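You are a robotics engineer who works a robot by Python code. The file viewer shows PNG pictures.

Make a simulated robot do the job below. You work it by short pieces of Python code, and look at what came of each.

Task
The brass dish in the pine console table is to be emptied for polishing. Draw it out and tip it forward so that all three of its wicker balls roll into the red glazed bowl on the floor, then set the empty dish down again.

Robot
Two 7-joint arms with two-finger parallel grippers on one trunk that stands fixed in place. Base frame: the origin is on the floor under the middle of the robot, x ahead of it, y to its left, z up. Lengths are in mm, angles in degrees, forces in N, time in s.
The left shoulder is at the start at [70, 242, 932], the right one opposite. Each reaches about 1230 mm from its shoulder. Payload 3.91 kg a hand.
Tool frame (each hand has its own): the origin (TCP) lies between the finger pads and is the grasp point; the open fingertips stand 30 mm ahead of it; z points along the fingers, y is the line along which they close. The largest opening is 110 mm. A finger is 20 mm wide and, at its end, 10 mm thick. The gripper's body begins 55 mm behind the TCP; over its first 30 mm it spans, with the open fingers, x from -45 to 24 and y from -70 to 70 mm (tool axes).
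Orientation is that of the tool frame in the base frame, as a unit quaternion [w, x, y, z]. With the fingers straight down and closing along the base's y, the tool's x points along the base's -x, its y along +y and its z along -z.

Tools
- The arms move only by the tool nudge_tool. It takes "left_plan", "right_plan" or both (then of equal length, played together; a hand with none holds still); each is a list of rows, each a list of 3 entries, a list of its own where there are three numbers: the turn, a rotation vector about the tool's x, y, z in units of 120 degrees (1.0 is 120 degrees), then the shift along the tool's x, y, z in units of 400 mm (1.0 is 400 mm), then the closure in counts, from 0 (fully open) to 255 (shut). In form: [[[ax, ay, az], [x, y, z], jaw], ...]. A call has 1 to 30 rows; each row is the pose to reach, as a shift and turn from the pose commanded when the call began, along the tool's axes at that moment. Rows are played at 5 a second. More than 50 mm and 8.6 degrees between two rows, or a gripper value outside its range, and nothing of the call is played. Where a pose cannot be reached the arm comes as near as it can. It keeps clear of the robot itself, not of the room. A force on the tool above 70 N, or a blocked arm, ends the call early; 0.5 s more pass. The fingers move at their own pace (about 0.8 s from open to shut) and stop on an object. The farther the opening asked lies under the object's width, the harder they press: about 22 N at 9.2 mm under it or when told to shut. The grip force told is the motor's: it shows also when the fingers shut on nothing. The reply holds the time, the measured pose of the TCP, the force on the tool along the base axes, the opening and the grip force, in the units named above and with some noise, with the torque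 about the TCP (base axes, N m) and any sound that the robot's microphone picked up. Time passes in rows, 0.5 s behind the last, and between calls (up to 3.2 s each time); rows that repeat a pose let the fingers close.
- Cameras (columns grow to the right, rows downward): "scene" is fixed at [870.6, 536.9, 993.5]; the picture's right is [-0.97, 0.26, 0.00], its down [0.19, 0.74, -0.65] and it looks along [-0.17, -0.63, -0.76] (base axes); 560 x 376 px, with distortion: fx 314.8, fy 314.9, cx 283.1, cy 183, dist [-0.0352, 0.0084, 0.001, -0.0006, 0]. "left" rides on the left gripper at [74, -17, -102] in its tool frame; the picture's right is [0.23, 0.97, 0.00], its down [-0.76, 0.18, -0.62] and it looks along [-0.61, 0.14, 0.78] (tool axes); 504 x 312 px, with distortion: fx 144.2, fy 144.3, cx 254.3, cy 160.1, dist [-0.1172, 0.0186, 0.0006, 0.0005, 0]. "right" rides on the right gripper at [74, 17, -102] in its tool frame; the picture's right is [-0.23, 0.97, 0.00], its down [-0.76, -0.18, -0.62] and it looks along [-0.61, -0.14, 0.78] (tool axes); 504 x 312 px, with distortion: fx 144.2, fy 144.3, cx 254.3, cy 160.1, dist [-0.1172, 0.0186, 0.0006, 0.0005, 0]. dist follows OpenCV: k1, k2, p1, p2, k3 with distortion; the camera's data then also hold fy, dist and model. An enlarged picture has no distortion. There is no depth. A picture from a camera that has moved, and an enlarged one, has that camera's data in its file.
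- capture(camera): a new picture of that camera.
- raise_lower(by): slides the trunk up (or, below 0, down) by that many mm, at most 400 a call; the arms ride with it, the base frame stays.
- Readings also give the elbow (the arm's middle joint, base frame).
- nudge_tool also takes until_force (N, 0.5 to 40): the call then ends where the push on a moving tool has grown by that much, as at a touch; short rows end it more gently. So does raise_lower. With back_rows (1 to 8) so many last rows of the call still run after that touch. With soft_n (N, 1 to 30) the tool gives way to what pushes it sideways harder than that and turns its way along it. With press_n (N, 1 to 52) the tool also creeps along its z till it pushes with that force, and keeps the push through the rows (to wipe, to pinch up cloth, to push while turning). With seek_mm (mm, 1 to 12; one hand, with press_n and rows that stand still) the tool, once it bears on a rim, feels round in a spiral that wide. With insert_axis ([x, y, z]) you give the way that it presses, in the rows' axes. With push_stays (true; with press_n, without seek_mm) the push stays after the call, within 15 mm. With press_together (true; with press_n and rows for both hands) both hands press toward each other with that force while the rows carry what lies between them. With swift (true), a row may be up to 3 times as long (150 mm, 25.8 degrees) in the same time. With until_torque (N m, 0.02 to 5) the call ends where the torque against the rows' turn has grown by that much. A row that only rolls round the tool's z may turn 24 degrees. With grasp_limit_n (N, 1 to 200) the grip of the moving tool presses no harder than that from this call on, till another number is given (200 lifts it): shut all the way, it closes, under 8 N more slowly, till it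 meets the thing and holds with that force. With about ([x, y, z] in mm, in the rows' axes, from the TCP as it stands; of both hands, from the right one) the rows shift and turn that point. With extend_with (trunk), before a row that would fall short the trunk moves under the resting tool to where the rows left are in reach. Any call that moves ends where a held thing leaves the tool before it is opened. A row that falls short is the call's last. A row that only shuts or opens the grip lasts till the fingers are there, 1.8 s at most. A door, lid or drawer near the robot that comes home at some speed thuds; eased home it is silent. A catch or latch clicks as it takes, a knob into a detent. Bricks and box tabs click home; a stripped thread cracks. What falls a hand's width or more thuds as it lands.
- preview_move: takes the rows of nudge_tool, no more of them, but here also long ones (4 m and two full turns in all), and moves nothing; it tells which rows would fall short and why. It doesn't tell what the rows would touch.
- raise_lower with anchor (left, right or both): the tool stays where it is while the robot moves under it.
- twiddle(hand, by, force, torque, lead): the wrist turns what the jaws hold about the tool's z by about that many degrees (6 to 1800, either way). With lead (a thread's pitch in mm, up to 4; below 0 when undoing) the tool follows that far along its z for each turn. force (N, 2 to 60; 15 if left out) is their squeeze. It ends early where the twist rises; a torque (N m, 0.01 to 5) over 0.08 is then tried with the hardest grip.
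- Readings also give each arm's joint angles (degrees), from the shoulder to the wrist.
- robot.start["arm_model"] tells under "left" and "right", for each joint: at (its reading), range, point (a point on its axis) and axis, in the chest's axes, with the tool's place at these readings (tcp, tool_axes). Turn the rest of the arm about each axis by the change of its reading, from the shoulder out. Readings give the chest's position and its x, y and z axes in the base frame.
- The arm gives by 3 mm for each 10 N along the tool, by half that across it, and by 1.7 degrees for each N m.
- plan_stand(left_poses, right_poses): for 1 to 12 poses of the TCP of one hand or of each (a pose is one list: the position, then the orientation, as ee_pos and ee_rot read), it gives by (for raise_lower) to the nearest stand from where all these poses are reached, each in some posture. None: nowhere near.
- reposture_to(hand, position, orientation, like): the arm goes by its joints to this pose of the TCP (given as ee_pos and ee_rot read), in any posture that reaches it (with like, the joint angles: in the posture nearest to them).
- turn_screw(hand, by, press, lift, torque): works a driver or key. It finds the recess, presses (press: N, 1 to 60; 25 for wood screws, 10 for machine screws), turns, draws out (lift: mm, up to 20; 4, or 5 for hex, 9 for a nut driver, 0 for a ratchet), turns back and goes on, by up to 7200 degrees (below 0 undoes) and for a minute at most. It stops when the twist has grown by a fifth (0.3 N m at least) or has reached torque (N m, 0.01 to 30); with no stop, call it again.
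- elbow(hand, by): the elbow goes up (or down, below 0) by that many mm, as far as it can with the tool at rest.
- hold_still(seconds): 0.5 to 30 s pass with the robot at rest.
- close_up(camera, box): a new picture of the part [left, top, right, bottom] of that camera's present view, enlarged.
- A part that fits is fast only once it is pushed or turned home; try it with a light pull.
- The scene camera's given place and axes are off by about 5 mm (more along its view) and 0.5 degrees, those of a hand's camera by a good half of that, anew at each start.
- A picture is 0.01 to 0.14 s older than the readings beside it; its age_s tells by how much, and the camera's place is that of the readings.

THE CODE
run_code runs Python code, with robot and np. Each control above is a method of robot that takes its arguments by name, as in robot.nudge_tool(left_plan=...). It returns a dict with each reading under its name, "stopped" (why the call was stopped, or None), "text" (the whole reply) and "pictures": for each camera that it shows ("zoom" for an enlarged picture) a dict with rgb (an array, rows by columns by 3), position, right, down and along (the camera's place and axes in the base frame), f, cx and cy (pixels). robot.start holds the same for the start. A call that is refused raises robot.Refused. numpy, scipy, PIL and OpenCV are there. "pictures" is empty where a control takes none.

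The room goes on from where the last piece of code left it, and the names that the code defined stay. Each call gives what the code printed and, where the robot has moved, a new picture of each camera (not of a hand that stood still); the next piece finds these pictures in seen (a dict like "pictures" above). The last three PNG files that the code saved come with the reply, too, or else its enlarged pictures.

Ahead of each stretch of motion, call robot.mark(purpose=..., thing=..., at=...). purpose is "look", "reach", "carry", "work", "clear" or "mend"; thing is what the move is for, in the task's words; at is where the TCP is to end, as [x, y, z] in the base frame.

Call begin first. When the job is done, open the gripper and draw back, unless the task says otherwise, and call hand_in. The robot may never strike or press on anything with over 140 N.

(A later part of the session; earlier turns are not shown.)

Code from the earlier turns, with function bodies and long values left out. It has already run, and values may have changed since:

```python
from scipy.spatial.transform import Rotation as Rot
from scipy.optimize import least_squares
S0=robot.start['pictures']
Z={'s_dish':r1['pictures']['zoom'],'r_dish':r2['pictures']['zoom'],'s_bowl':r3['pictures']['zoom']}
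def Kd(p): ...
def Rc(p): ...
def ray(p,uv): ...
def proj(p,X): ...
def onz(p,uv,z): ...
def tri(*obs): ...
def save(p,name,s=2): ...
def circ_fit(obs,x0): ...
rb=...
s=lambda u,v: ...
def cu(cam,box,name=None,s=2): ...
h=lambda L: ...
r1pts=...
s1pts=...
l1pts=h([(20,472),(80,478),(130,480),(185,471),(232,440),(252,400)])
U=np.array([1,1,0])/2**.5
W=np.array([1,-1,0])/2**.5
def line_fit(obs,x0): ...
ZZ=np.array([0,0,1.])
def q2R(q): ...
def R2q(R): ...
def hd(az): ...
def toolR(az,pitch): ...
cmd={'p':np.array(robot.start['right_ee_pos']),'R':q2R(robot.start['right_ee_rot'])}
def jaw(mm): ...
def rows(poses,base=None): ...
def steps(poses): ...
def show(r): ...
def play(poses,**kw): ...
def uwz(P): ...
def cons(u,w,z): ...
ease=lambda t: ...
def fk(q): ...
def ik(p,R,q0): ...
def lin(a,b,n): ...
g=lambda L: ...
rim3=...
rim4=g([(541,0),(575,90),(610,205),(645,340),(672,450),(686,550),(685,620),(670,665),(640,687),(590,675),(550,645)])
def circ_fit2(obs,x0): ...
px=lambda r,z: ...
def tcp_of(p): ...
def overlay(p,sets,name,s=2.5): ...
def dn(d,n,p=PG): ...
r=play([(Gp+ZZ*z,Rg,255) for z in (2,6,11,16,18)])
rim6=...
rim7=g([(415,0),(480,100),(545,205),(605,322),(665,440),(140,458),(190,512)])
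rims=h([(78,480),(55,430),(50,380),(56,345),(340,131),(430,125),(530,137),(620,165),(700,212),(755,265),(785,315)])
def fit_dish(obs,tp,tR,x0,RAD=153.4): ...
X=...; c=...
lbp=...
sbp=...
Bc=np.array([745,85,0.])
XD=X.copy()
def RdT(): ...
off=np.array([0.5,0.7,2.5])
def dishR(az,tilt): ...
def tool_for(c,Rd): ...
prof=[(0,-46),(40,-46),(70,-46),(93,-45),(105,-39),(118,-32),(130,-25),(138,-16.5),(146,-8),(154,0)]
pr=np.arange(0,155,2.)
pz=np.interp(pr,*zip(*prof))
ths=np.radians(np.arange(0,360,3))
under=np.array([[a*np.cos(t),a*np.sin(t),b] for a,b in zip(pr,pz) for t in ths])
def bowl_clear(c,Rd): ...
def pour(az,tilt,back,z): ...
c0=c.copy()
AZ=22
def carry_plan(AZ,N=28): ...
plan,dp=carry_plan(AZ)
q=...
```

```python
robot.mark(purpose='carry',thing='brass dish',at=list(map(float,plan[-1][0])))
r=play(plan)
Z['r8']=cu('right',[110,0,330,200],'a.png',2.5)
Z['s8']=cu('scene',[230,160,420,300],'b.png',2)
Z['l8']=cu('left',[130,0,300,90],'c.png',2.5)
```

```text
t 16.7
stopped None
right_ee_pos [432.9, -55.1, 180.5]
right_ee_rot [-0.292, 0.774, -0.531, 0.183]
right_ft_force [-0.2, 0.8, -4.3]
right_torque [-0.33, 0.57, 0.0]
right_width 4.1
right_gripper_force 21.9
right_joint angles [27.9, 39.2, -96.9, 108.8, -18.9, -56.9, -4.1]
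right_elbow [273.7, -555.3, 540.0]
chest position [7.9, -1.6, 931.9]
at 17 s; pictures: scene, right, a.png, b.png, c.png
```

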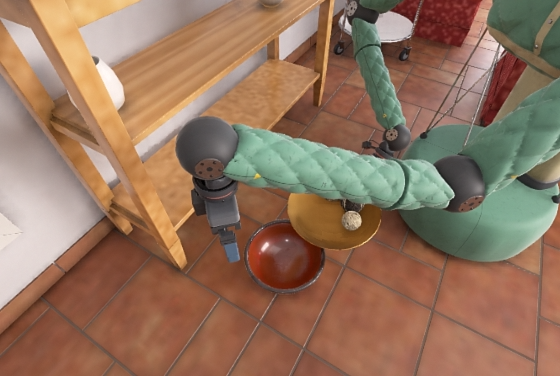

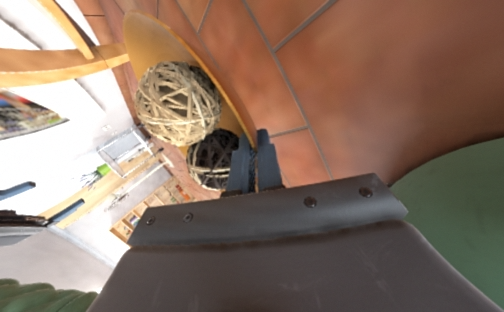

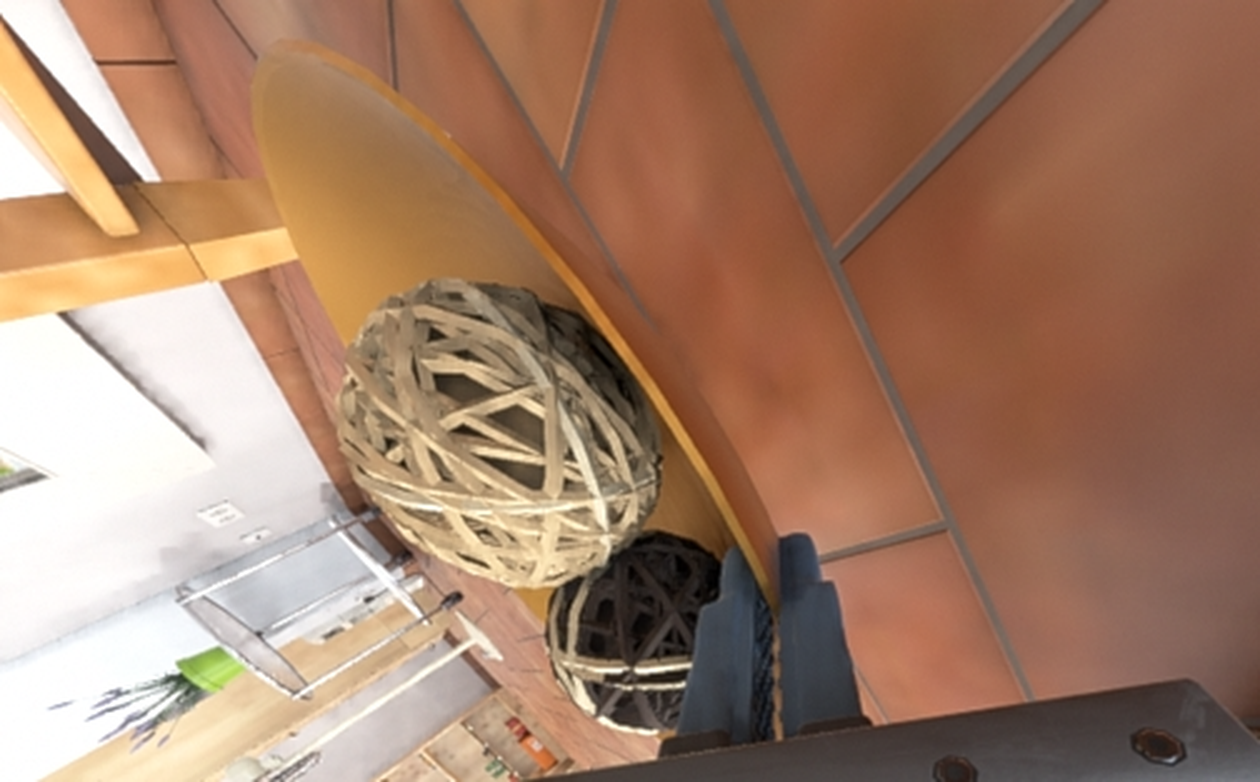

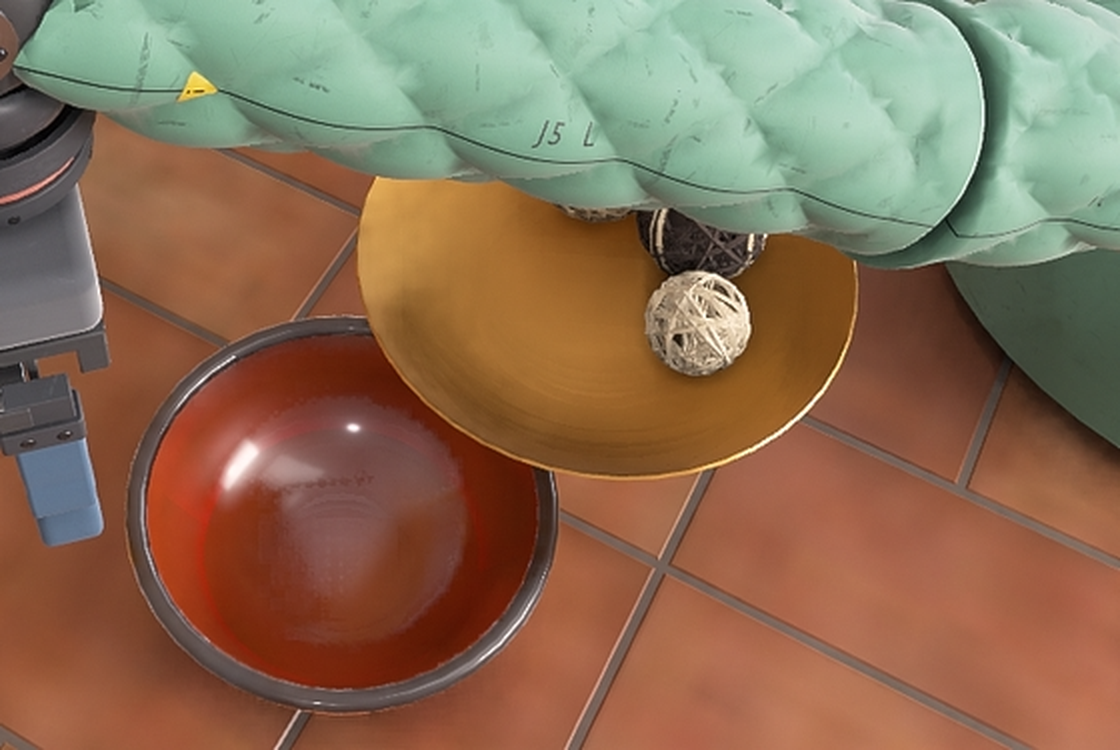

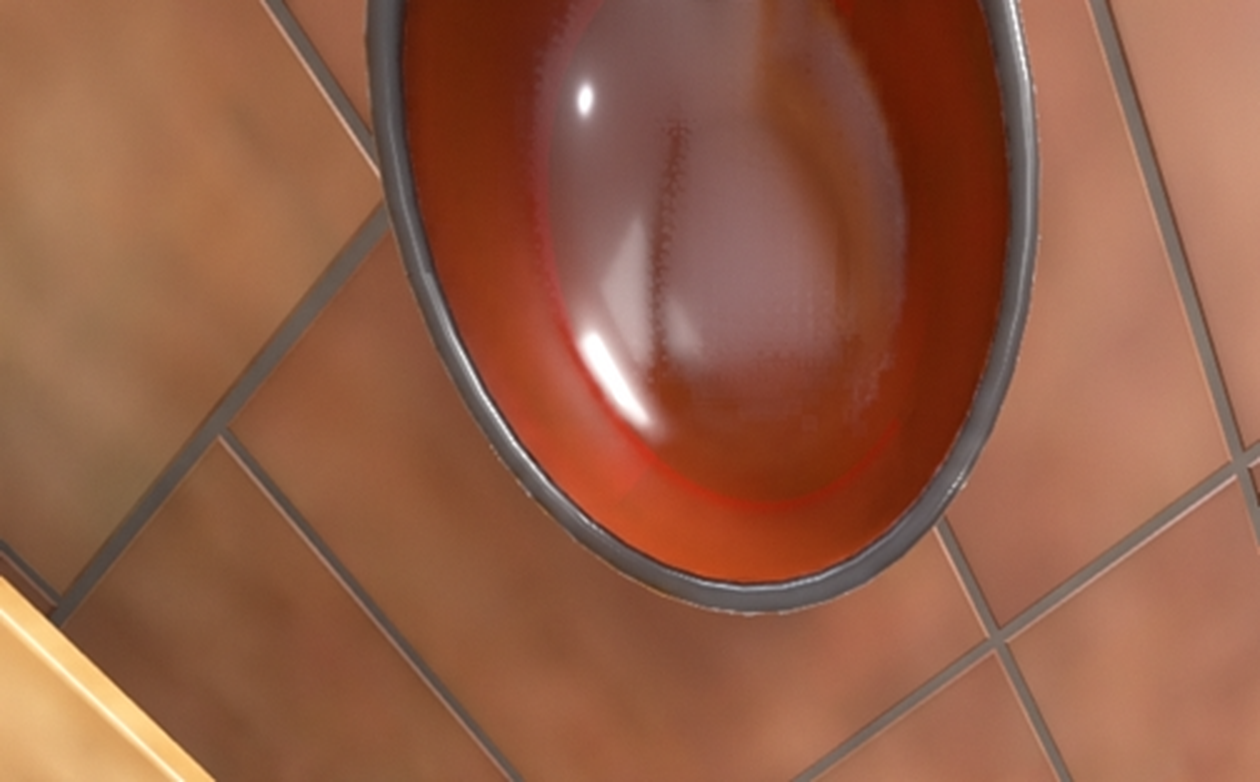

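```python
tp,tR=tcp_of(Z['r8']);print(tp-cmd['p'],np.degrees((cmd['R'].inv()*tR).as_rotvec()))
th=np.linspace(0,2*np.pi,121);circ=np.c_[np.cos(th),np.sin(th),0*th]
def dish_now(p):
    tp,tR=tcp_of(p);return tp+tR.apply(XD[:3]),tR*RdT()
c,Rd=dish_now(Z['r8']);print(c,Rd.as_euler('ZYX',degrees=True))
overlay(Z['s8'],[(c+Rd.apply(circ*153.4),(0,255,255)),(Bc+ZZ*104+circ*120,(0,255,0))],'a.png',2)
lipz=lambda t:np.interp(t,[3,10,20,30,40,47,55,62],[176,160,146,133,122,116,113,113])
tl=[4,5,6,7,8,9,10,11,12.2,13.6,15.2,17,19,21.5,24,26.5,29,31.5,34,36,37.5,38.5]
pp=[pour(AZ,t,52,lipz(t)) for t in tl];plan=[(*tool_for(*k),255) for k in pp]
print(steps(plan),[round(float(bowl_clear(*k))) for k in pp])
print(robot.preview_move(right_plan=rows(plan))['text'])
```

```text
[0.17475745 2.00953608 2.30030969] [ 0.08352695  0.43330144 -0.20881011]
[554.55799181   9.18987313 183.90944146] [21.85213072  2.92016305 -0.46605476]
(np.float64(10.3543253843885), np.float64(2.500000000000005)) [26, 25, 24, 23, 22, 20, 19, 19, 19, 19, 18, 18, 18, 18, 18, 17, 17, 17, 17, 17, 17, 17]
every row is in reach
at 17 s; pictures: scene, a.png
```

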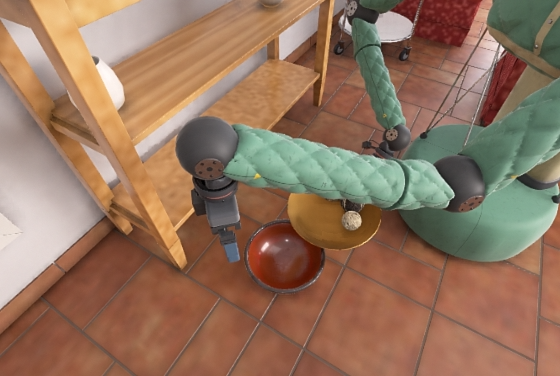

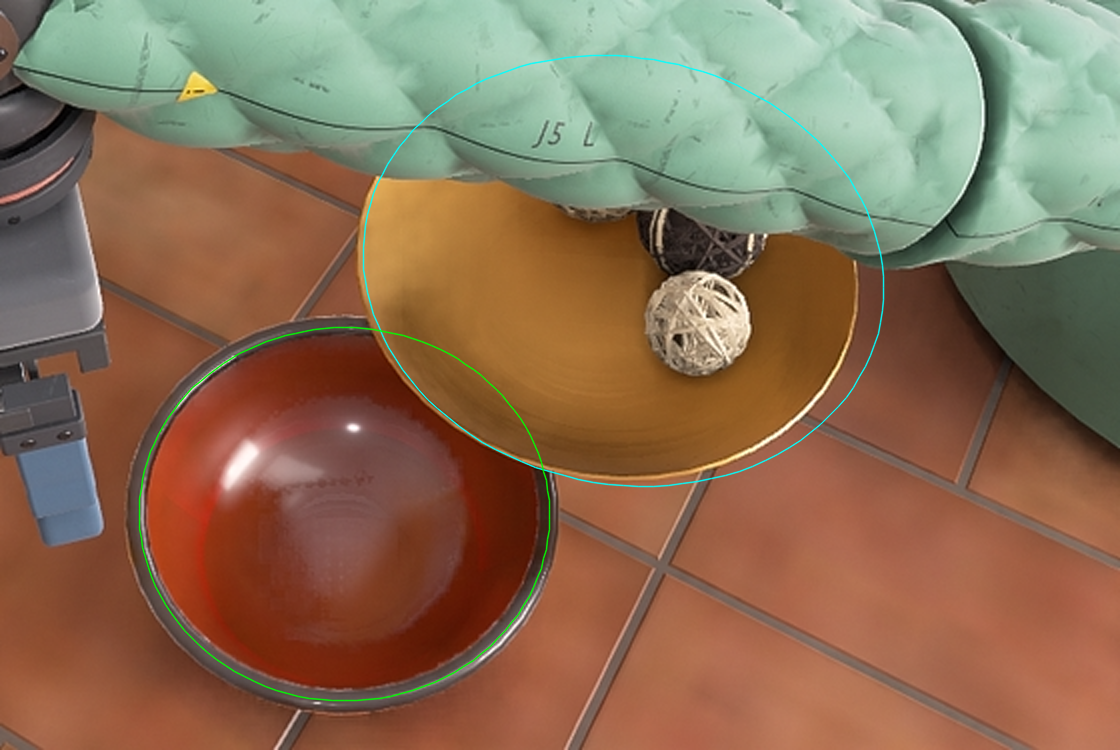

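```python
thf=np.linspace(0,2*np.pi,1441)
def ell(a,b,ph,t=thf):
    return Rot.from_euler('z',ph,degrees=True).apply(np.c_[a*np.cos(t),b*np.sin(t),0*t])
def cres(C,obs):
    o=[]
    for p,uvs,wt in obs:
        V=C-p['position'];d=np.linalg.norm(V,axis=1);V/=d[:,None]
        for v in ray(p,uvs):
            k=(V[:-1]@v).argmax();n=np.cross(V[k],V[k+1]);n/=np.linalg.norm(n);o.append(wt*(n@v)*d[k])
    return np.array(o)
obs0=[(Z['r1'],r1pts,1),(Z['r3'],rim3,1),(Z['r4'],rim4,1),(Z['s1'],s1pts,.6),(Z['l1'],l1pts,.6)]
f=least_squares(lambda x:cres(x[:3]+ell(*x[3:]),obs0),[820,-466,243,155,149,100]);print(np.round(f.x,1),np.round(f.fun,1))
EA,EB,EP=f.x[3:]
rim8=h([(373,180),(360,220),(358,270),(368,320),(400,375),(450,421),(520,460),(590,477),(660,478),(730,463),(790,428),(835,375),(856,315),(857,268)])
tp6,tR6=tcp_of(Z['r6']);tp8,tR8=tcp_of(Z['r8'])
def inhand(x): return x[:3]+(toolR(0,x[3]).inv()*Rot.from_euler('x',x[4],degrees=True)).apply(ell(EA,EB,x[5]))
f2=least_squares(lambda x:np.r_[cres(tp6+tR6.apply(inhand(x)),[(Z['r6'],rim6,1),(Z['r7'],rim7,1),(Z['s7'],rims,.3)]),cres(tp8+tR8.apply(inhand(x)),[(Z['s8'],rim8,.3)])],list(XD)+[EP+45]);print(np.round(f2.x,1),np.round(f2.fun,1))
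```

```text
[ 820.9 -465.6  243.1  154.   152.    49.8] [-3.5 -2.1 -1.5 -0.3  0.2  0.9  0.9  1.4  0.7 -0.7 -0.3 -0.3 -0.8 -0.4
  1.1  0.7  1.1 -0.2  1.  -0.1 -1.3  2.1  1.4  1.6  2.1  1.6  1.6  1.7
  1.4  0.8  0.7  0.5  0.5  0.4  0.5  0.7  0.9  0.9  0.3 -0.3  0.2  0.5
  0.5 -0.1 -0.9 -0.4 -0.1 -2.3 -1.5 -1.2 -0.4 -0.4  0.5  0.5  0.2 -0.2
 -0.4 -0.9 -1.8 -1.6 -1.4 -1.2 -1.1 -1.7  0.2  0.   0.5  0.9  1.1  1.1]
[ -11.1 -106.5   92.2   47.2   -1.5   95.4] [ 1.1 -0.3 -0.7  0.1  0.6 -0.1 -0.5 -0.6 -0.8 -0.6 -0.9 -0.8 -1.  -0.6
 -0.2 -0.3 -2.4  0.6  0.6  0.8  0.5  0.9  1.5  0.4 -0.9 -0.8 -1.1 -1.4
 -1.2 -1.2 -1.3 -1.4 -1.6 -1.6 -1.7 -0.4 -0.4 -0.5 -0.2 -0.3 -0.7 -0.8
 -1.1 -1.5 -1.6 -2.1 -2.5 -2.6 -2.4]
at 17 s; pictures: none, as the robot has not moved
```

```python
def adj(p,e):
    R=Rc(p)@Rot.from_rotvec(np.radians(e[3:])).as_matrix();o=dict(p)
    o['position']=p['position']+Rc(p)@e[:3];o['right'],o['down'],o['along']=R.T;return o
circf=np.c_[np.cos(thf),np.sin(thf),0*thf]
def bundle(x):
    es,er,el=x[0:6],x[6:12],x[12:18];c0_=x[18:21];RAD=x[21];xd=x[22:27];b=x[27:31]
    A=lambda k:adj(Z[k],{'s':es,'r':er,'l':el}[k[0]])
    o=[es/[5,5,10,.5,.5,.5],er/[3,3,4,.3,.3,.3],el/[3,3,4,.3,.3,.3]]
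    o.append(cres(c0_+circf*RAD,[(A('r1'),r1pts,.7),(A('r3'),rim3,.7),(A('r4'),rim4,.7),(A('s1'),s1pts,.7),(A('l1'),l1pts,.7)]))
    C=xd[:3]+(toolR(0,xd[3]).inv()*Rot.from_euler('x',xd[4],degrees=True)).apply(circf*RAD)
    o.append(cres(tp6+tR6.apply(C),[(A('r6'),rim6,.7),(A('r7'),rim7,.7),(A('s7'),rims,.5)]))
    o.append(cres(tp8+tR8.apply(C),[(A('s8'),rim8,.5)]))
    o.append(cres(b[:3]+circf*b[3],[(A('sb'),sbp,.7),(A('lb'),lbp,.7)]))
    o.append(cres(b[:3]+circf*(b[3]+6),[(adj(S0['right'],er),rb,.25)]))
    o.append(.3*(onz(adj(S0['scene'],es),s(652,805),0)-onz(adj(S0['left'],el),s(663,175),0))[:2])
    o.append(.3*(onz(A('sb'),g((1295,582)),0)-onz(adj(S0['right'],er),s(963,85),0))[:2])
    return np.concatenate(o)
fb=least_squares(bundle,np.r_[np.zeros(18),820,-466,243,152,XD,745,85,103,120],x_scale='jac',max_nfev=30)
np.set_printoptions(suppress=True,linewidth=160)
print(np.round(fb.x[:18].reshape(3,6),2),np.round(fb.x[18:],1),np.round(fb.fun,1))
```

```text
[[-0.31 -1.4  -5.72 -0.1   0.26 -0.32]
 [-0.93 -1.2   5.88  0.15 -0.12  0.17]
 [ 1.83 -1.4  -6.33  0.26 -0.11  0.12]] [ 816.9 -464.7  244.2  149.5  -11.8 -103.8   90.6   46.8   -1.7  739.6   83.3   94.7  122.6] [-0.1 -0.3 -0.6 -0.2  0.5 -0.6 -0.3 -0.4  1.5  0.5 -0.4  0.6  0.6 -0.5 -1.6  0.9 -0.4  0.4 -0.7 -0.1 -0.   0.3  0.3  0.5  0.3  0.5  0.1 -0.8 -0.3 -0.1 -0.3
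 -0.1  0.8  0.3  0.4 -0.5  0.5  0.1 -0.2  0.5 -0.   0.1  0.3 -0.1 -0.2 -0.1  0.  -0.1  0.   0.   0.  -0.   0.1  0.2  0.4  0.4  0.  -0.4 -0.   0.2  0.3  0.1
 -0.2 -0.   0.1  0.2  0.3 -0.3 -0.1 -0.5  0.5  0.6  0.5  0.3  0.3  0.  -0.7 -0.2  0.   0.2  0.4 -0.2  0.1 -0.5 -0.1  0.2  0.2  0.2  0.7 -0.3 -0.7 -0.   0.4
  0.1  0.   0.1 -0.1 -0.  -0.2 -0.3 -0.5 -0.4 -0.3 -0.5 -1.4  0.4  0.4  0.5  0.2  0.2  1.3  0.5 -0.1  0.1 -0.4 -0.9 -0.2 -0.1 -0.1  0.1 -0.2 -0.2 -0.4  0.2
  0.  -0.2  0.3  0.2 -0.3 -0.  -0.1 -0.1  0.4  0.2 -0.1 -0.2 -0.2  0.   0.3 -0.2  0.1 -0.1  0.1 -0.4 -0.3  0.2 -0.2 -0.1  1.   0.4 -0.4 -0.3 -0.4 -0.4 -0.
 -0.1  0.   0.3 -0.4 -0.3  0.1  0.7  0.4 -0.3  0.   0.5 -0.  -0.5 -0.1 -0.   0.3  0.3  0.8 -0.3 -0.3 -0.   0.3  0.6  0.2 -0.1  0.2 -1.   0.9 -0.  -0.2 -0.1]
at 17 s; pictures: none, as the robot has not moved
```

```python
ES,ER,EL=fb.x[:18].reshape(3,6)
Bc=np.array([742,83.5,0.])
lipz=lambda t:np.interp(t,[3,10,20,30,40,47,55,62],[176,158,142,128,116,110,107,107])
pp=[pour(AZ,t,50,lipz(t)) for t in tl];plan=[(*tool_for(*k),255) for k in pp]
print(steps(plan),[round(float(bowl_clear(*k))) for k in pp])
robot.mark(purpose='work',thing='brass dish',at=list(map(float,plan[-1][0])))
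r=play(plan)
Z['r9']=cu('right',[110,0,330,200],'a.png',2)
Z['s9']=cu('scene',[230,160,420,300])
c,Rd=dish_now(Z['r9']);print(c,Rd.as_euler('ZYX',degrees=True))
overlay(adj(Z['s9'],ES),[(c+Rd.apply(circ*149.5+[2,-1.7,0]),(0,255,255)),([c+Rd.apply([151,0,0]),Bc+ZZ*100,Bc+ZZ*10],(0,255,0))],'b.png',2)
```

```text
(np.float64(10.161384681953253), np.float64(2.500000000000005)) [26, 25, 23, 22, 20, 19, 17, 17, 16, 16, 15, 15, 14, 13, 13, 13, 12, 12, 12, 12, 12, 12]
t 22.3
stopped None
right_ee_pos [486.5, -33.0, 290.4]
right_ee_rot [-0.044, 0.821, -0.568, 0.018]
right_ft_force [0.3, -0.4, -4.9]
right_torque [-0.22, 0.46, 0.02]
right_width 3.9
right_gripper_force 21.8
right_joint angles [45.9, 35.0, -95.1, 113.8, 39.1, -75.6, -24.5]
right_elbow [399.9, -523.9, 609.7]
chest position [8.5, -1.0, 931.5]
[584.48930319  21.07270862 213.19311218] [21.76268091 38.14331405 -0.28854325]
at 22 s; pictures: scene, right, a.png, b.png
```

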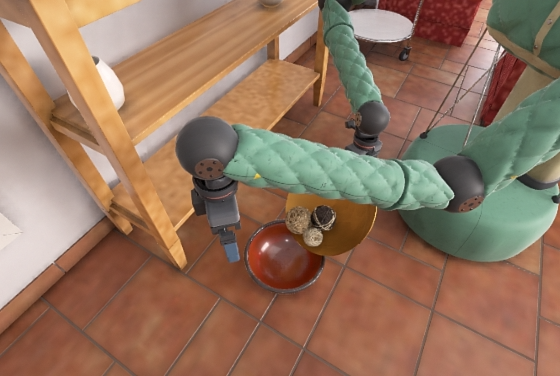

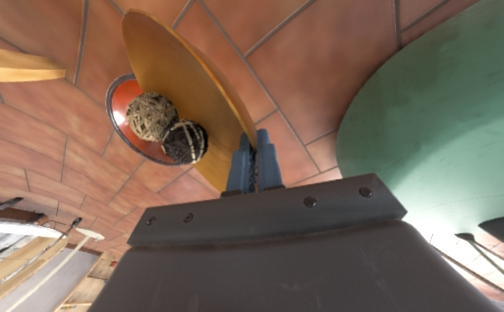

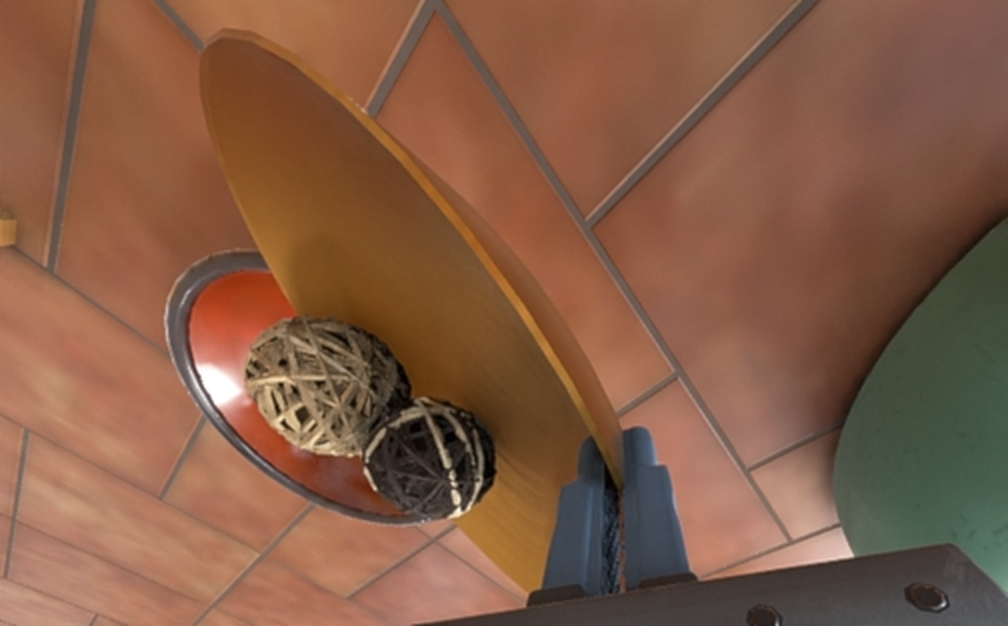

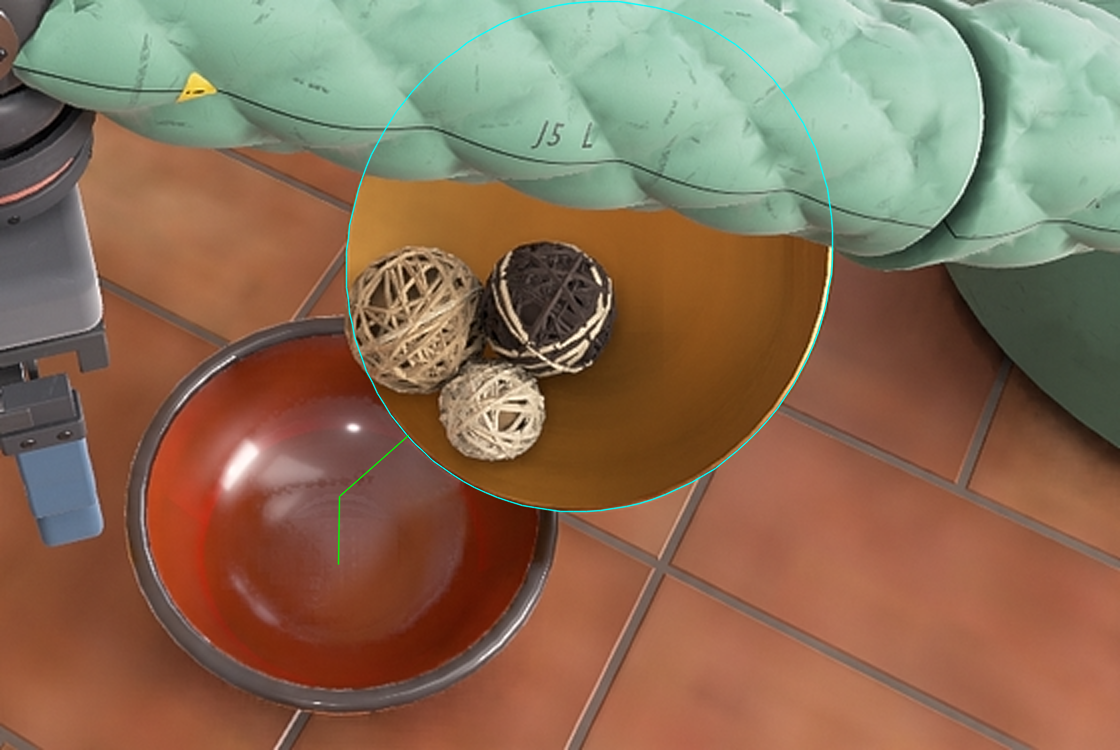

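```python
rb9=h([(262,260),(230,262),(196,278),(177,312),(181,355),(205,405),(250,455),(305,492),(360,513)])
def bundle2(x):
    b=x[27:31];return np.r_[bundle(x),cres(b[:3]+circf*b[3],[(adj(Z['r9'],x[6:12]),rb9,.6)])]
fb2=least_squares(bundle2,fb.x,x_scale='jac',max_nfev=20);print(np.round(fb2.x[:18].reshape(3,6),2),np.round(fb2.x[18:],1),np.round(fb2.fun[-9:],1))
xd=fb2.x[22:27];bb=fb2.x[27:31]
def clear2(p,R):
    P=p+off+R.apply(xd[:3]+(toolR(0,xd[3]).inv()*Rot.from_euler('x',xd[4],degrees=True)).apply(under*150/154))
    rr=np.linalg.norm(P[:,:2]-bb[:2],axis=1);return round(float((np.hypot(rr-bb[3],np.maximum(P[:,2]-bb[2],0))-6).min())),round(P[:,2].min())
tl2=[39.5,41,42.5,44,45,46,47,48,49,50,51,52,53,54,55,56,57,58]
lipz2=lambda t:np.interp(t,[38.5,44,48,53,58],[117.8,110,106,103,102])
pp=[pour(AZ,t,np.interp(t,[38.5,46],[50,56]),lipz2(t)) for t in tl2];plan=[(*tool_for(*k),255) for k in pp]
print(clear2(cmd['p'],cmd['R']),[clear2(p,R) for p,R,j in plan])
q=np.array(r['right_joint angles'])
for p,R,j in plan: q,e=ik(p,R,q)
print(np.round(q),np.round(uwz(fk(q)[2][3])),np.round(fk(q)[2][5]))
print(robot.preview_move(right_plan=rows(plan))['text'])
```

```text
[[-1.08 -0.91 -6.78 -0.17  0.22 -0.25]
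 [-0.71 -0.81  7.32  0.11  0.01  0.3 ]
 [ 2.49 -0.03 -5.47  0.14 -0.08  0.18]] [ 818.6 -463.9  243.2  149.6  -12.4 -104.2   93.1   46.7   -1.6  742.    85.5   95.9  122.4] [-0.1 -0.2 -0.   0.3  0.3  0.6  0.6  0.  -0.6]
(14, 110) [(13, 109), (13, 108), (12, 107), (11, 105), (11, 105), (11, 105), (11, 104), (11, 103), (12, 102), (12, 102), (12, 101), (13, 101), (13, 100), (14, 100), (14, 100), (15, 100), (15, 100), (16, 99)]
[ 52.  28. -90. 103.  66. -88. -34.] [-255. -253.  630.] [592.   4. 524.]
every row is in reach
at 22 s; pictures: scene
```

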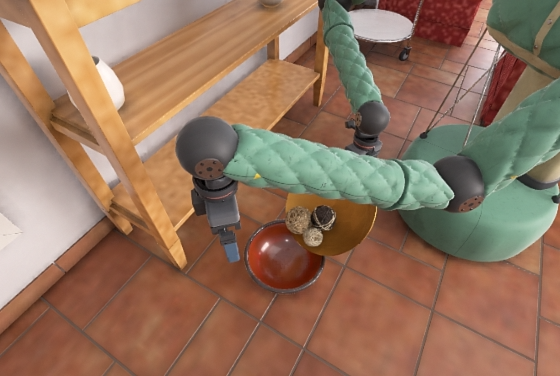

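```python
plan=plan[:-2]
robot.mark(purpose='work',thing='brass dish',at=list(map(float,plan[-1][0])))
r=play(plan)
Z['r10']=cu('right',[80,0,330,200],'a.png',2)
Z['s10']=cu('scene',[230,160,420,300],'b.png',2)
```

```text
t 25.9
stopped None
right_ee_pos [539.1, -10.8, 336.0]
right_ee_rot [0.085, 0.818, -0.565, -0.067]
right_ft_force [-0.7, 0.3, -4.4]
right_torque [-0.15, 0.25, 0.03]
right_width 3.9
right_gripper_force 22.2
right_joint angles [51.9, 29.3, -90.7, 105.5, 63.0, -86.9, -32.4]
right_elbow [456.2, -474.2, 632.6]
chest position [9.4, -0.5, 931.0]
at 26 s; pictures: scene, right, a.png, b.png
```

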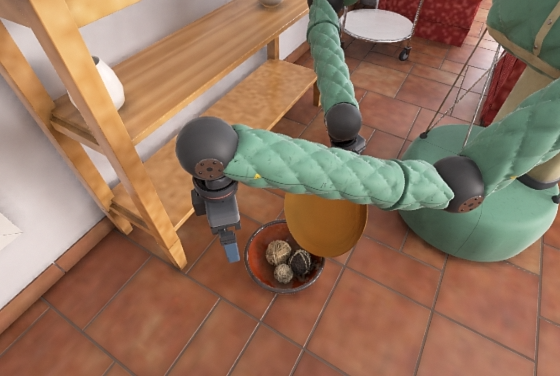

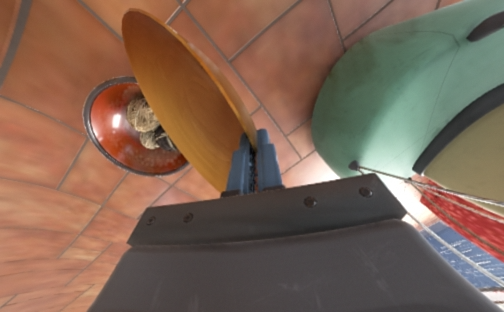

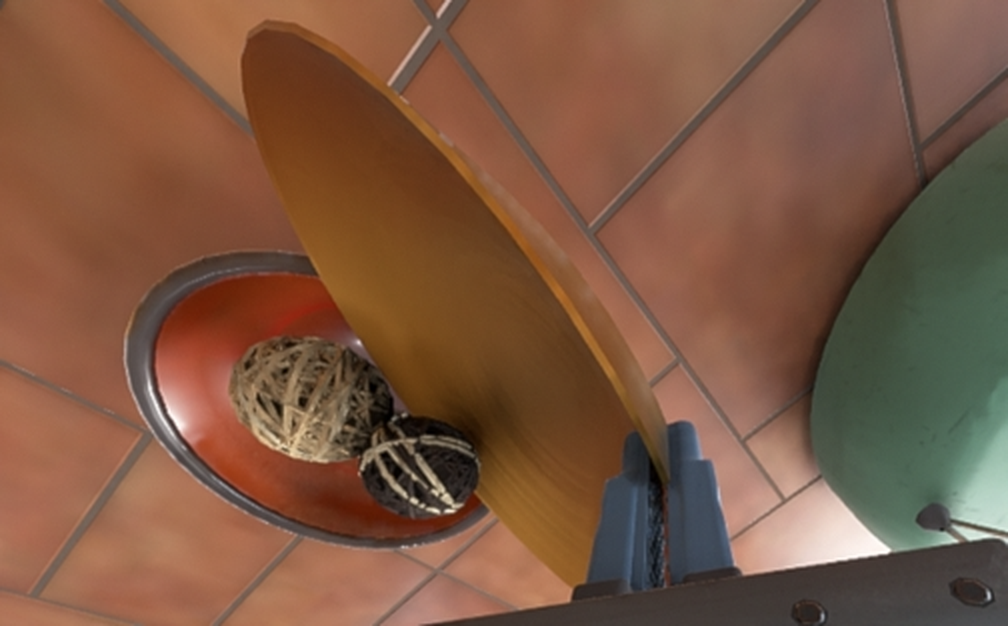

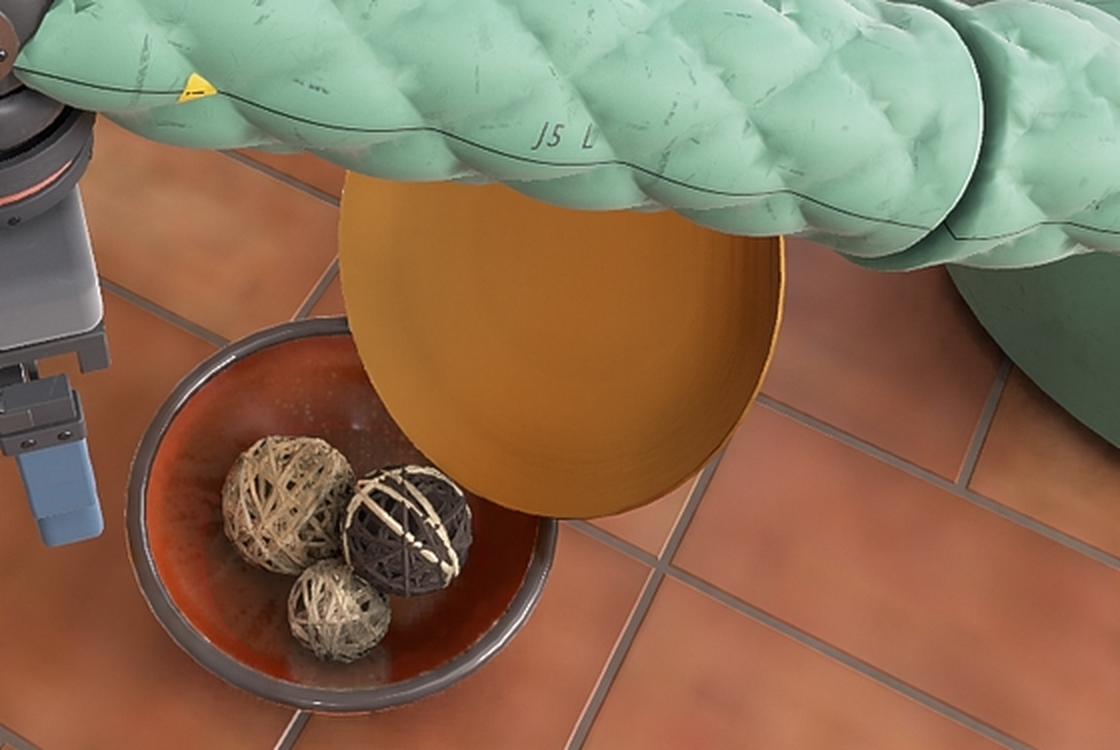

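```python
Z['r11']=cu('right',[110,0,330,200],'a.png',2)
Z['s11']=cu('scene',[230,160,420,300],'b.png',2)
XD=(fb.x[22:27]+fb2.x[22:27])/2;print(XD)
under=under*np.array([150/154,150/154,1])
cS,RdS=cmd['p']+off+cmd['R'].apply(XD[:3]),cmd['R']*RdT();eS=RdS.as_euler('ZYX',degrees=True);print(cS,eS)
home=np.array([819.5,-465,243.5])
def back_plan(N=26):
    cE=home+ZZ*14
    P=np.array([cS,cS+np.array([-40,-50,95]),cE-W*260+U*30+ZZ*45,cE])
    out=[];dp=[]
    for i in range(1,N+1):
        t=ease(i/N);b=np.array([(1-t)**3,3*t*(1-t)**2,3*t*t*(1-t),t**3])@P
        k=1-ease(min(1,i/17))
        Rd=Rot.from_euler('ZYX',[eS[0]+(-45-eS[0])*t**1.3,eS[1]*k,eS[2]*k],degrees=True)
        out.append((*tool_for(b,Rd),255));dp.append((b,Rd))
    return out,dp
plan,dp=back_plan();print(steps(plan))
q=np.array(r['right_joint angles'])
for i,((p,R,j),(b,Rd_)) in enumerate(zip(plan,dp)):
    q,e=ik(p,R,q)
    if i%2==1:
        P=uwz(b+Rd_.apply(under));m=P[:,1]>-165;wr=fk(q)[2][5]
        print(i,np.round(q),'elbow',np.round(uwz(fk(q)[2][3])),'wrist',np.round(wr),'dish',np.round(b),np.round(P[m,2].min()) if m.any() else None,'bowl',round(bowl_clear(b,Rd_)))
p,R,_=plan[-1];print('lower fingertip z',(p+off+R.apply([0,2+3+10.5,30]))[2],'at 16 open',(p+off+R.apply([0,8+3+10.5,30]))[2], uwz(p+off+R.apply([0,8+3+10.5,30])))
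print(robot.preview_move(right_plan=rows(plan))['text'])
```

```text
[ -12.06849342 -103.96448411   91.87175772   46.7410819    -1.66214033]
[610.27166081  28.79606435 225.18607254] [21.99513906 55.90680072  0.0084436 ]
(np.float64(31.387033912389587), np.float64(5.854152733153183))
1 [ 51.  30. -91. 106.  61. -85. -32.] elbow [-275. -251.  627.] wrist [566.  -8. 523.] dish [608.  26. 230.] None bowl 16
3 [ 50.  33. -91. 111.  55. -83. -28.] elbow [-303. -245.  627.] wrist [534. -26. 529.] dish [604.  17. 242.] None bowl 32
5 [ 48.  37. -92. 117.  45. -80. -22.] elbow [-343. -242.  625.] wrist [490. -52. 530.] dish [601.  -1. 258.] None bowl 54
7 [ 44.  41. -92. 121.  31. -77. -15.] elbow [-389. -245.  621.] wrist [445. -83. 522.] dish [602. -31. 273.] None bowl 81
9 [ 40.  45. -92. 123.  17. -75.  -6.] elbow [-434. -252.  616.] wrist [ 408. -113.  503.] dish [610. -74. 285.] None bowl 108
11 [ 36.  47. -92. 123.   4. -75.   2.] elbow [-470. -261.  613.] wrist [ 390. -141.  475.] dish [ 627. -129.  292.] None bowl 135
13 [ 34.  49. -90. 119.  -5. -75.  10.] elbow [-492. -267.  613.] wrist [ 396. -167.  446.] dish [ 653. -192.  294.] 282.0 bowl 161
15 [ 33.  50. -88. 115.  -7. -76.  16.] elbow [-501. -267.  616.] wrist [ 425. -193.  424.] dish [ 685. -259.  290.] 244.0 bowl 187
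17 [ 34.  50. -85. 110.  -4. -76.  19.] elbow [-500. -263.  621.] wrist [ 473. -220.  414.] dish [ 722. -324.  283.] 237.0 bowl 219
19 [ 35.  50. -82. 105.   0. -76.  21.] elbow [-492. -259.  624.] wrist [ 524. -246.  405.] dish [ 758. -381.  274.] 228.0 bowl 254
21 [ 36.  49. -80.  99.   3. -75.  22.] elbow [-479. -256.  622.] wrist [ 571. -267.  397.] dish [ 789. -425.  266.] 220.0 bowl 286
23 [ 37.  47. -78.  94.   5. -75.  23.] elbow [-466. -255.  620.] wrist [ 605. -282.  391.] dish [ 811. -455.  260.] 214.0 bowl 309
25 [ 37.  47. -78.  93.   6. -75.  23.] elbow [-461. -255.  619.] wrist [ 618. -287.  389.] dish [ 820. -465.  258.] 212.0 bowl 318
lower fingertip z 220.35584989122754 at 16 open 216.24580182530661 [ -10.87646068 -135.18600971  216.24580183]
every row is in reach
at 27 s; pictures: scene, a.png, b.png
```

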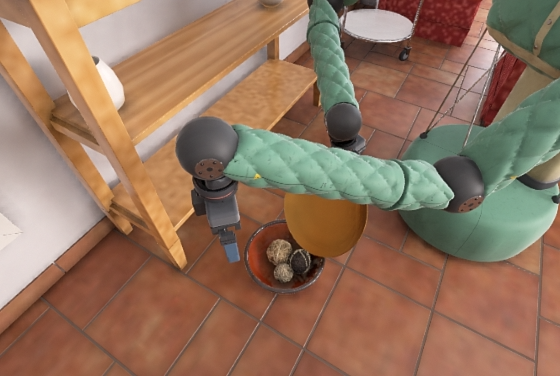

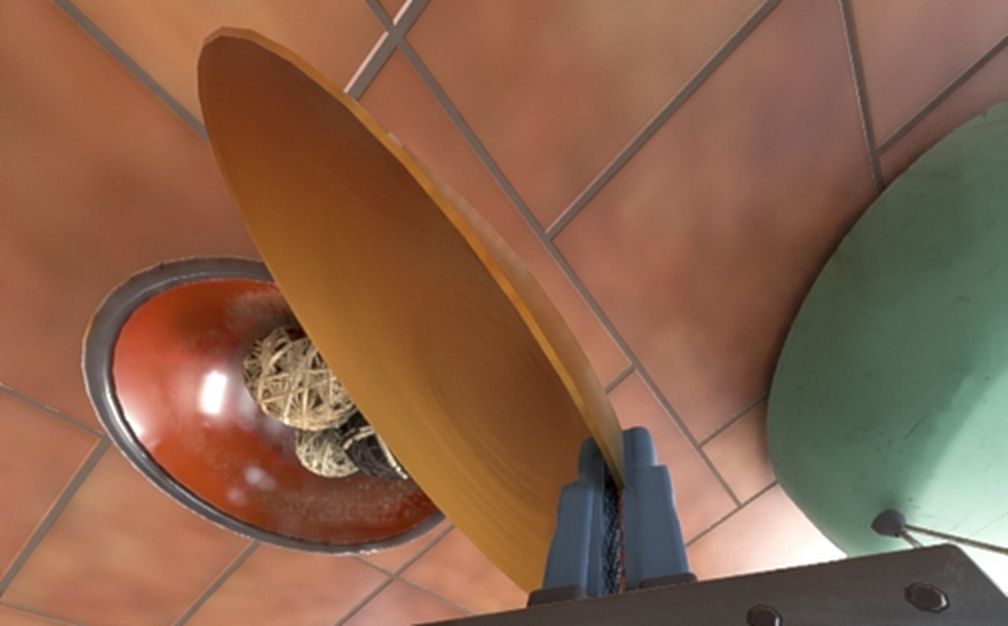

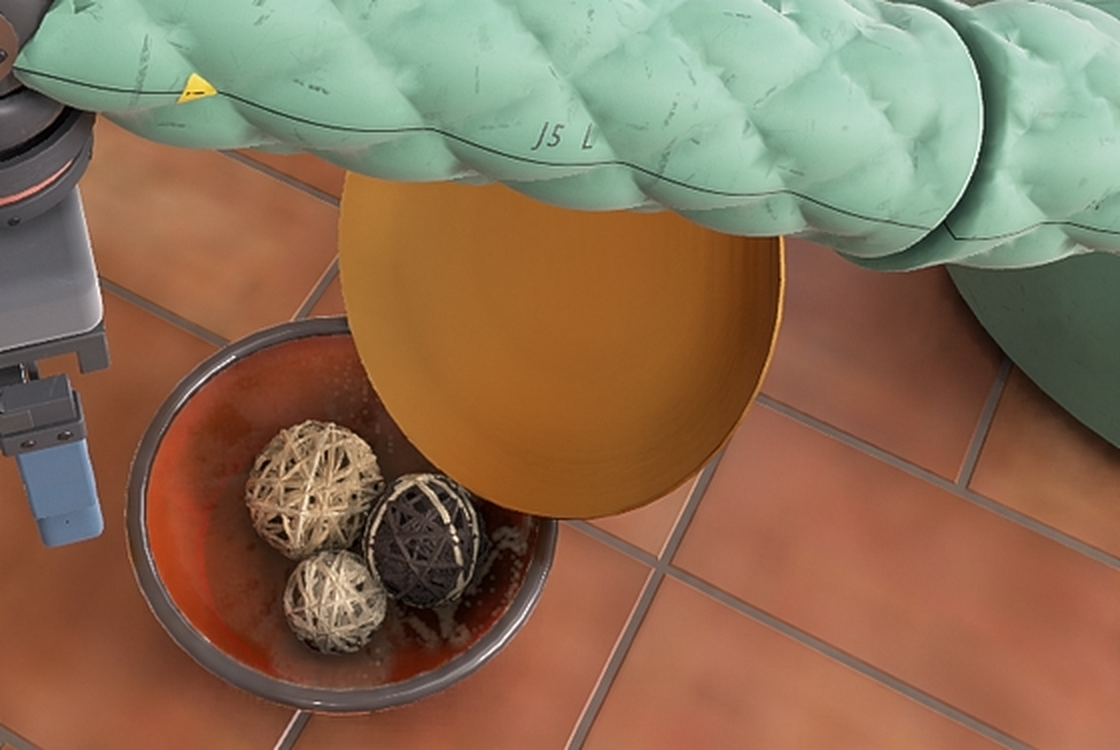

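```python
pE,RE=tool_for(home,dishR(-45,0))
robot.mark(purpose='carry',thing='brass dish',at=list(map(float,pE)))
r=play(plan)
if not r['stopped']:
    r=play([(pE+ZZ*z,RE,255) for z in (9.5,5.5,3,1,-1,-3)],until_force=2.5)
Z['r12']=cu('right',[110,0,330,200],'a.png',2)
Z['s12']=cu('scene',[180,70,300,150],'b.png',2)
c,Rd=dish_now(Z['r12']);print(c,Rd.as_euler('ZYX',degrees=True),pE)
```

```text
t 32.3
stopped None
right_ee_pos [713.1, -374.5, 251.4]
right_ee_rot [0.154, -0.351, 0.862, -0.332]
right_ft_force [-0.1, 0.0, -3.6]
right_torque [0.36, 0.47, -0.01]
right_width 3.9
right_gripper_force 22.1
right_joint angles [37.9, 47.5, -79.1, 94.1, 6.5, -75.4, 23.6]
right_elbow [318.7, -614.7, 628.0]
chest position [6.7, -1.4, 931.0]
t 34.0
stopped stopped in row 6 (right hand): the force on the tool changed by as much as was asked; the commanded pose now lies on the row's line, as far along as the tool got
right_ee_pos [712.1, -375.4, 238.5]
right_ee_rot [0.155, -0.349, 0.861, -0.336]
right_ft_force [1.1, -0.5, -2.3]
right_torque [0.34, 0.35, -0.02]
right_width 3.6
right_gripper_force 21.6
right_joint angles [37.3, 46.7, -79.2, 92.6, 5.5, -74.7, 24.1]
right_elbow [315.2, -613.8, 619.3]
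chest position [6.5, -1.4, 931.0]
[ 819.9978273  -462.64808979  245.54995027] [-45.16185182  -0.0881157    0.0538236 ] [ 712.50226063 -376.08449634  236.31221079]
at 34 s; pictures: scene, right, a.png, b.png
```

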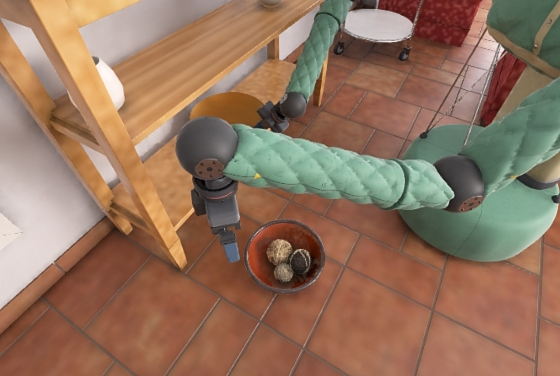

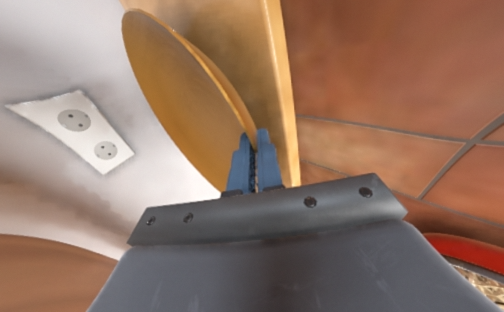

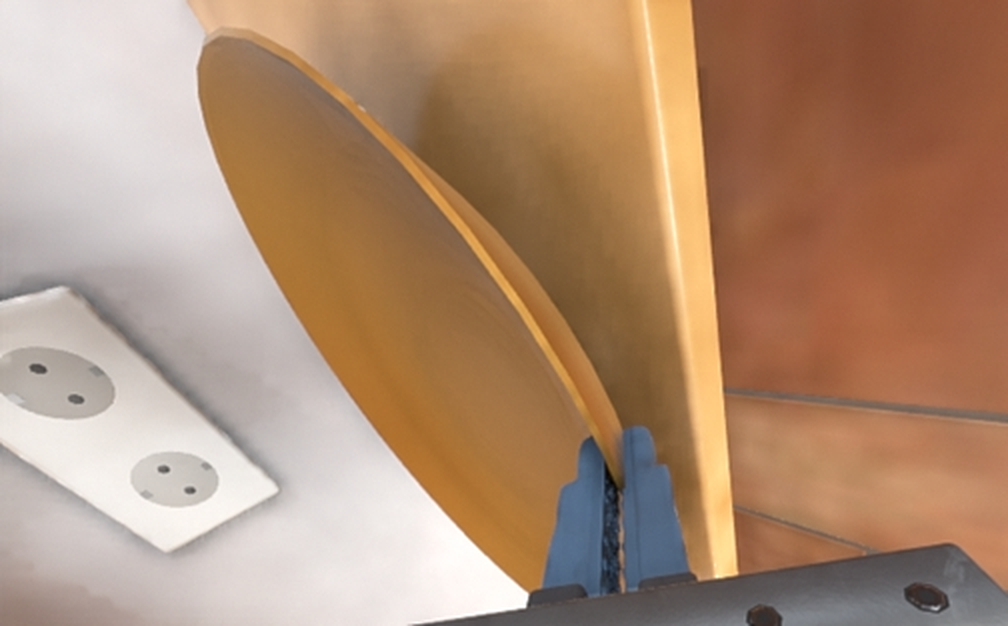

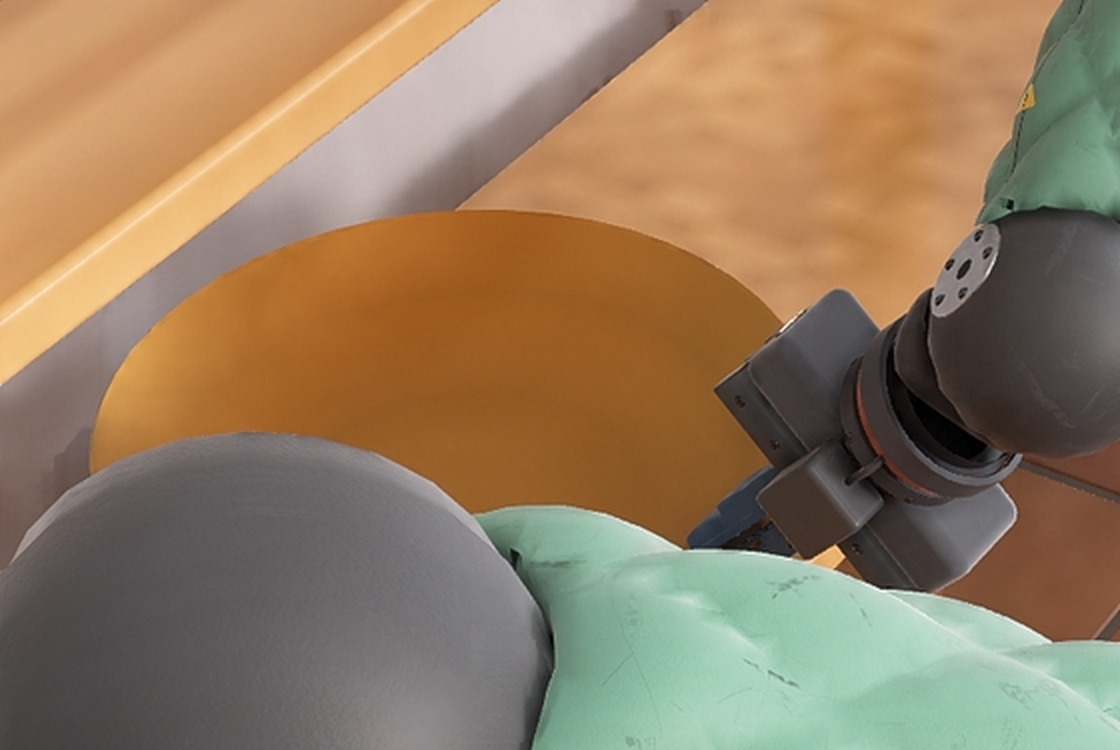

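```python
p0_,R0_=cmd['p'].copy(),cmd['R'];zt=R0_.apply([0,0,1])
ret=[(p0_-zt*d-W*o,R0_,jaw(w_)) for d,o,w_ in [(5,0,18),(16,0,21),(33,0,26),(54,0,32),(76,4,50),(96,13,75),(112,25,100),(122,36,110),(126,42,110)]]
robot.mark(purpose='clear',thing='brass dish',at=list(map(float,ret[-1][0])))
r=play([(p0_,R0_,jaw(18))]*2)
if r['right_width']>9 and not r['stopped']:
    r=play(ret)
Z['r13']=cu('right',[110,0,330,200],'a.png',2)
Z['s13']=cu('scene',[180,70,300,150])
overlay(adj(Z['s13'],ES),[(fb.x[18:21]+circ*149.5,(0,255,255))],'b.png',2)
Z['s14']=cu('scene',[235,210,340,300],'c.png',1.5)
```

```text
t 34.7
stopped None
right_ee_pos [713.5, -375.3, 240.3]
right_ee_rot [0.154, -0.349, 0.861, -0.335]
right_ft_force [0.1, -0.1, -0.1]
right_torque [0.0, 0.01, -0.01]
right_width 17.8
right_gripper_force 0.0
right_joint angles [37.3, 46.7, -79.1, 92.5, 5.7, -74.6, 24.0]
right_elbow [316.9, -609.0, 621.5]
chest position [6.4, -1.3, 931.0]
t 36.9
stopped None
right_ee_pos [621.3, -285.3, 331.2]
right_ee_rot [0.155, -0.349, 0.861, -0.335]
right_ft_force [0.0, 0.5, 0.3]
right_torque [0.02, 0.0, -0.02]
right_width 109.4
right_gripper_force 0.2
right_joint angles [36.1, 48.2, -79.3, 112.0, 4.6, -92.5, 26.6]
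right_elbow [304.6, -621.9, 623.6]
chest position [7.7, -1.7, 930.6]
at 37 s; pictures: scene, right, a.png, b.png, c.png
```

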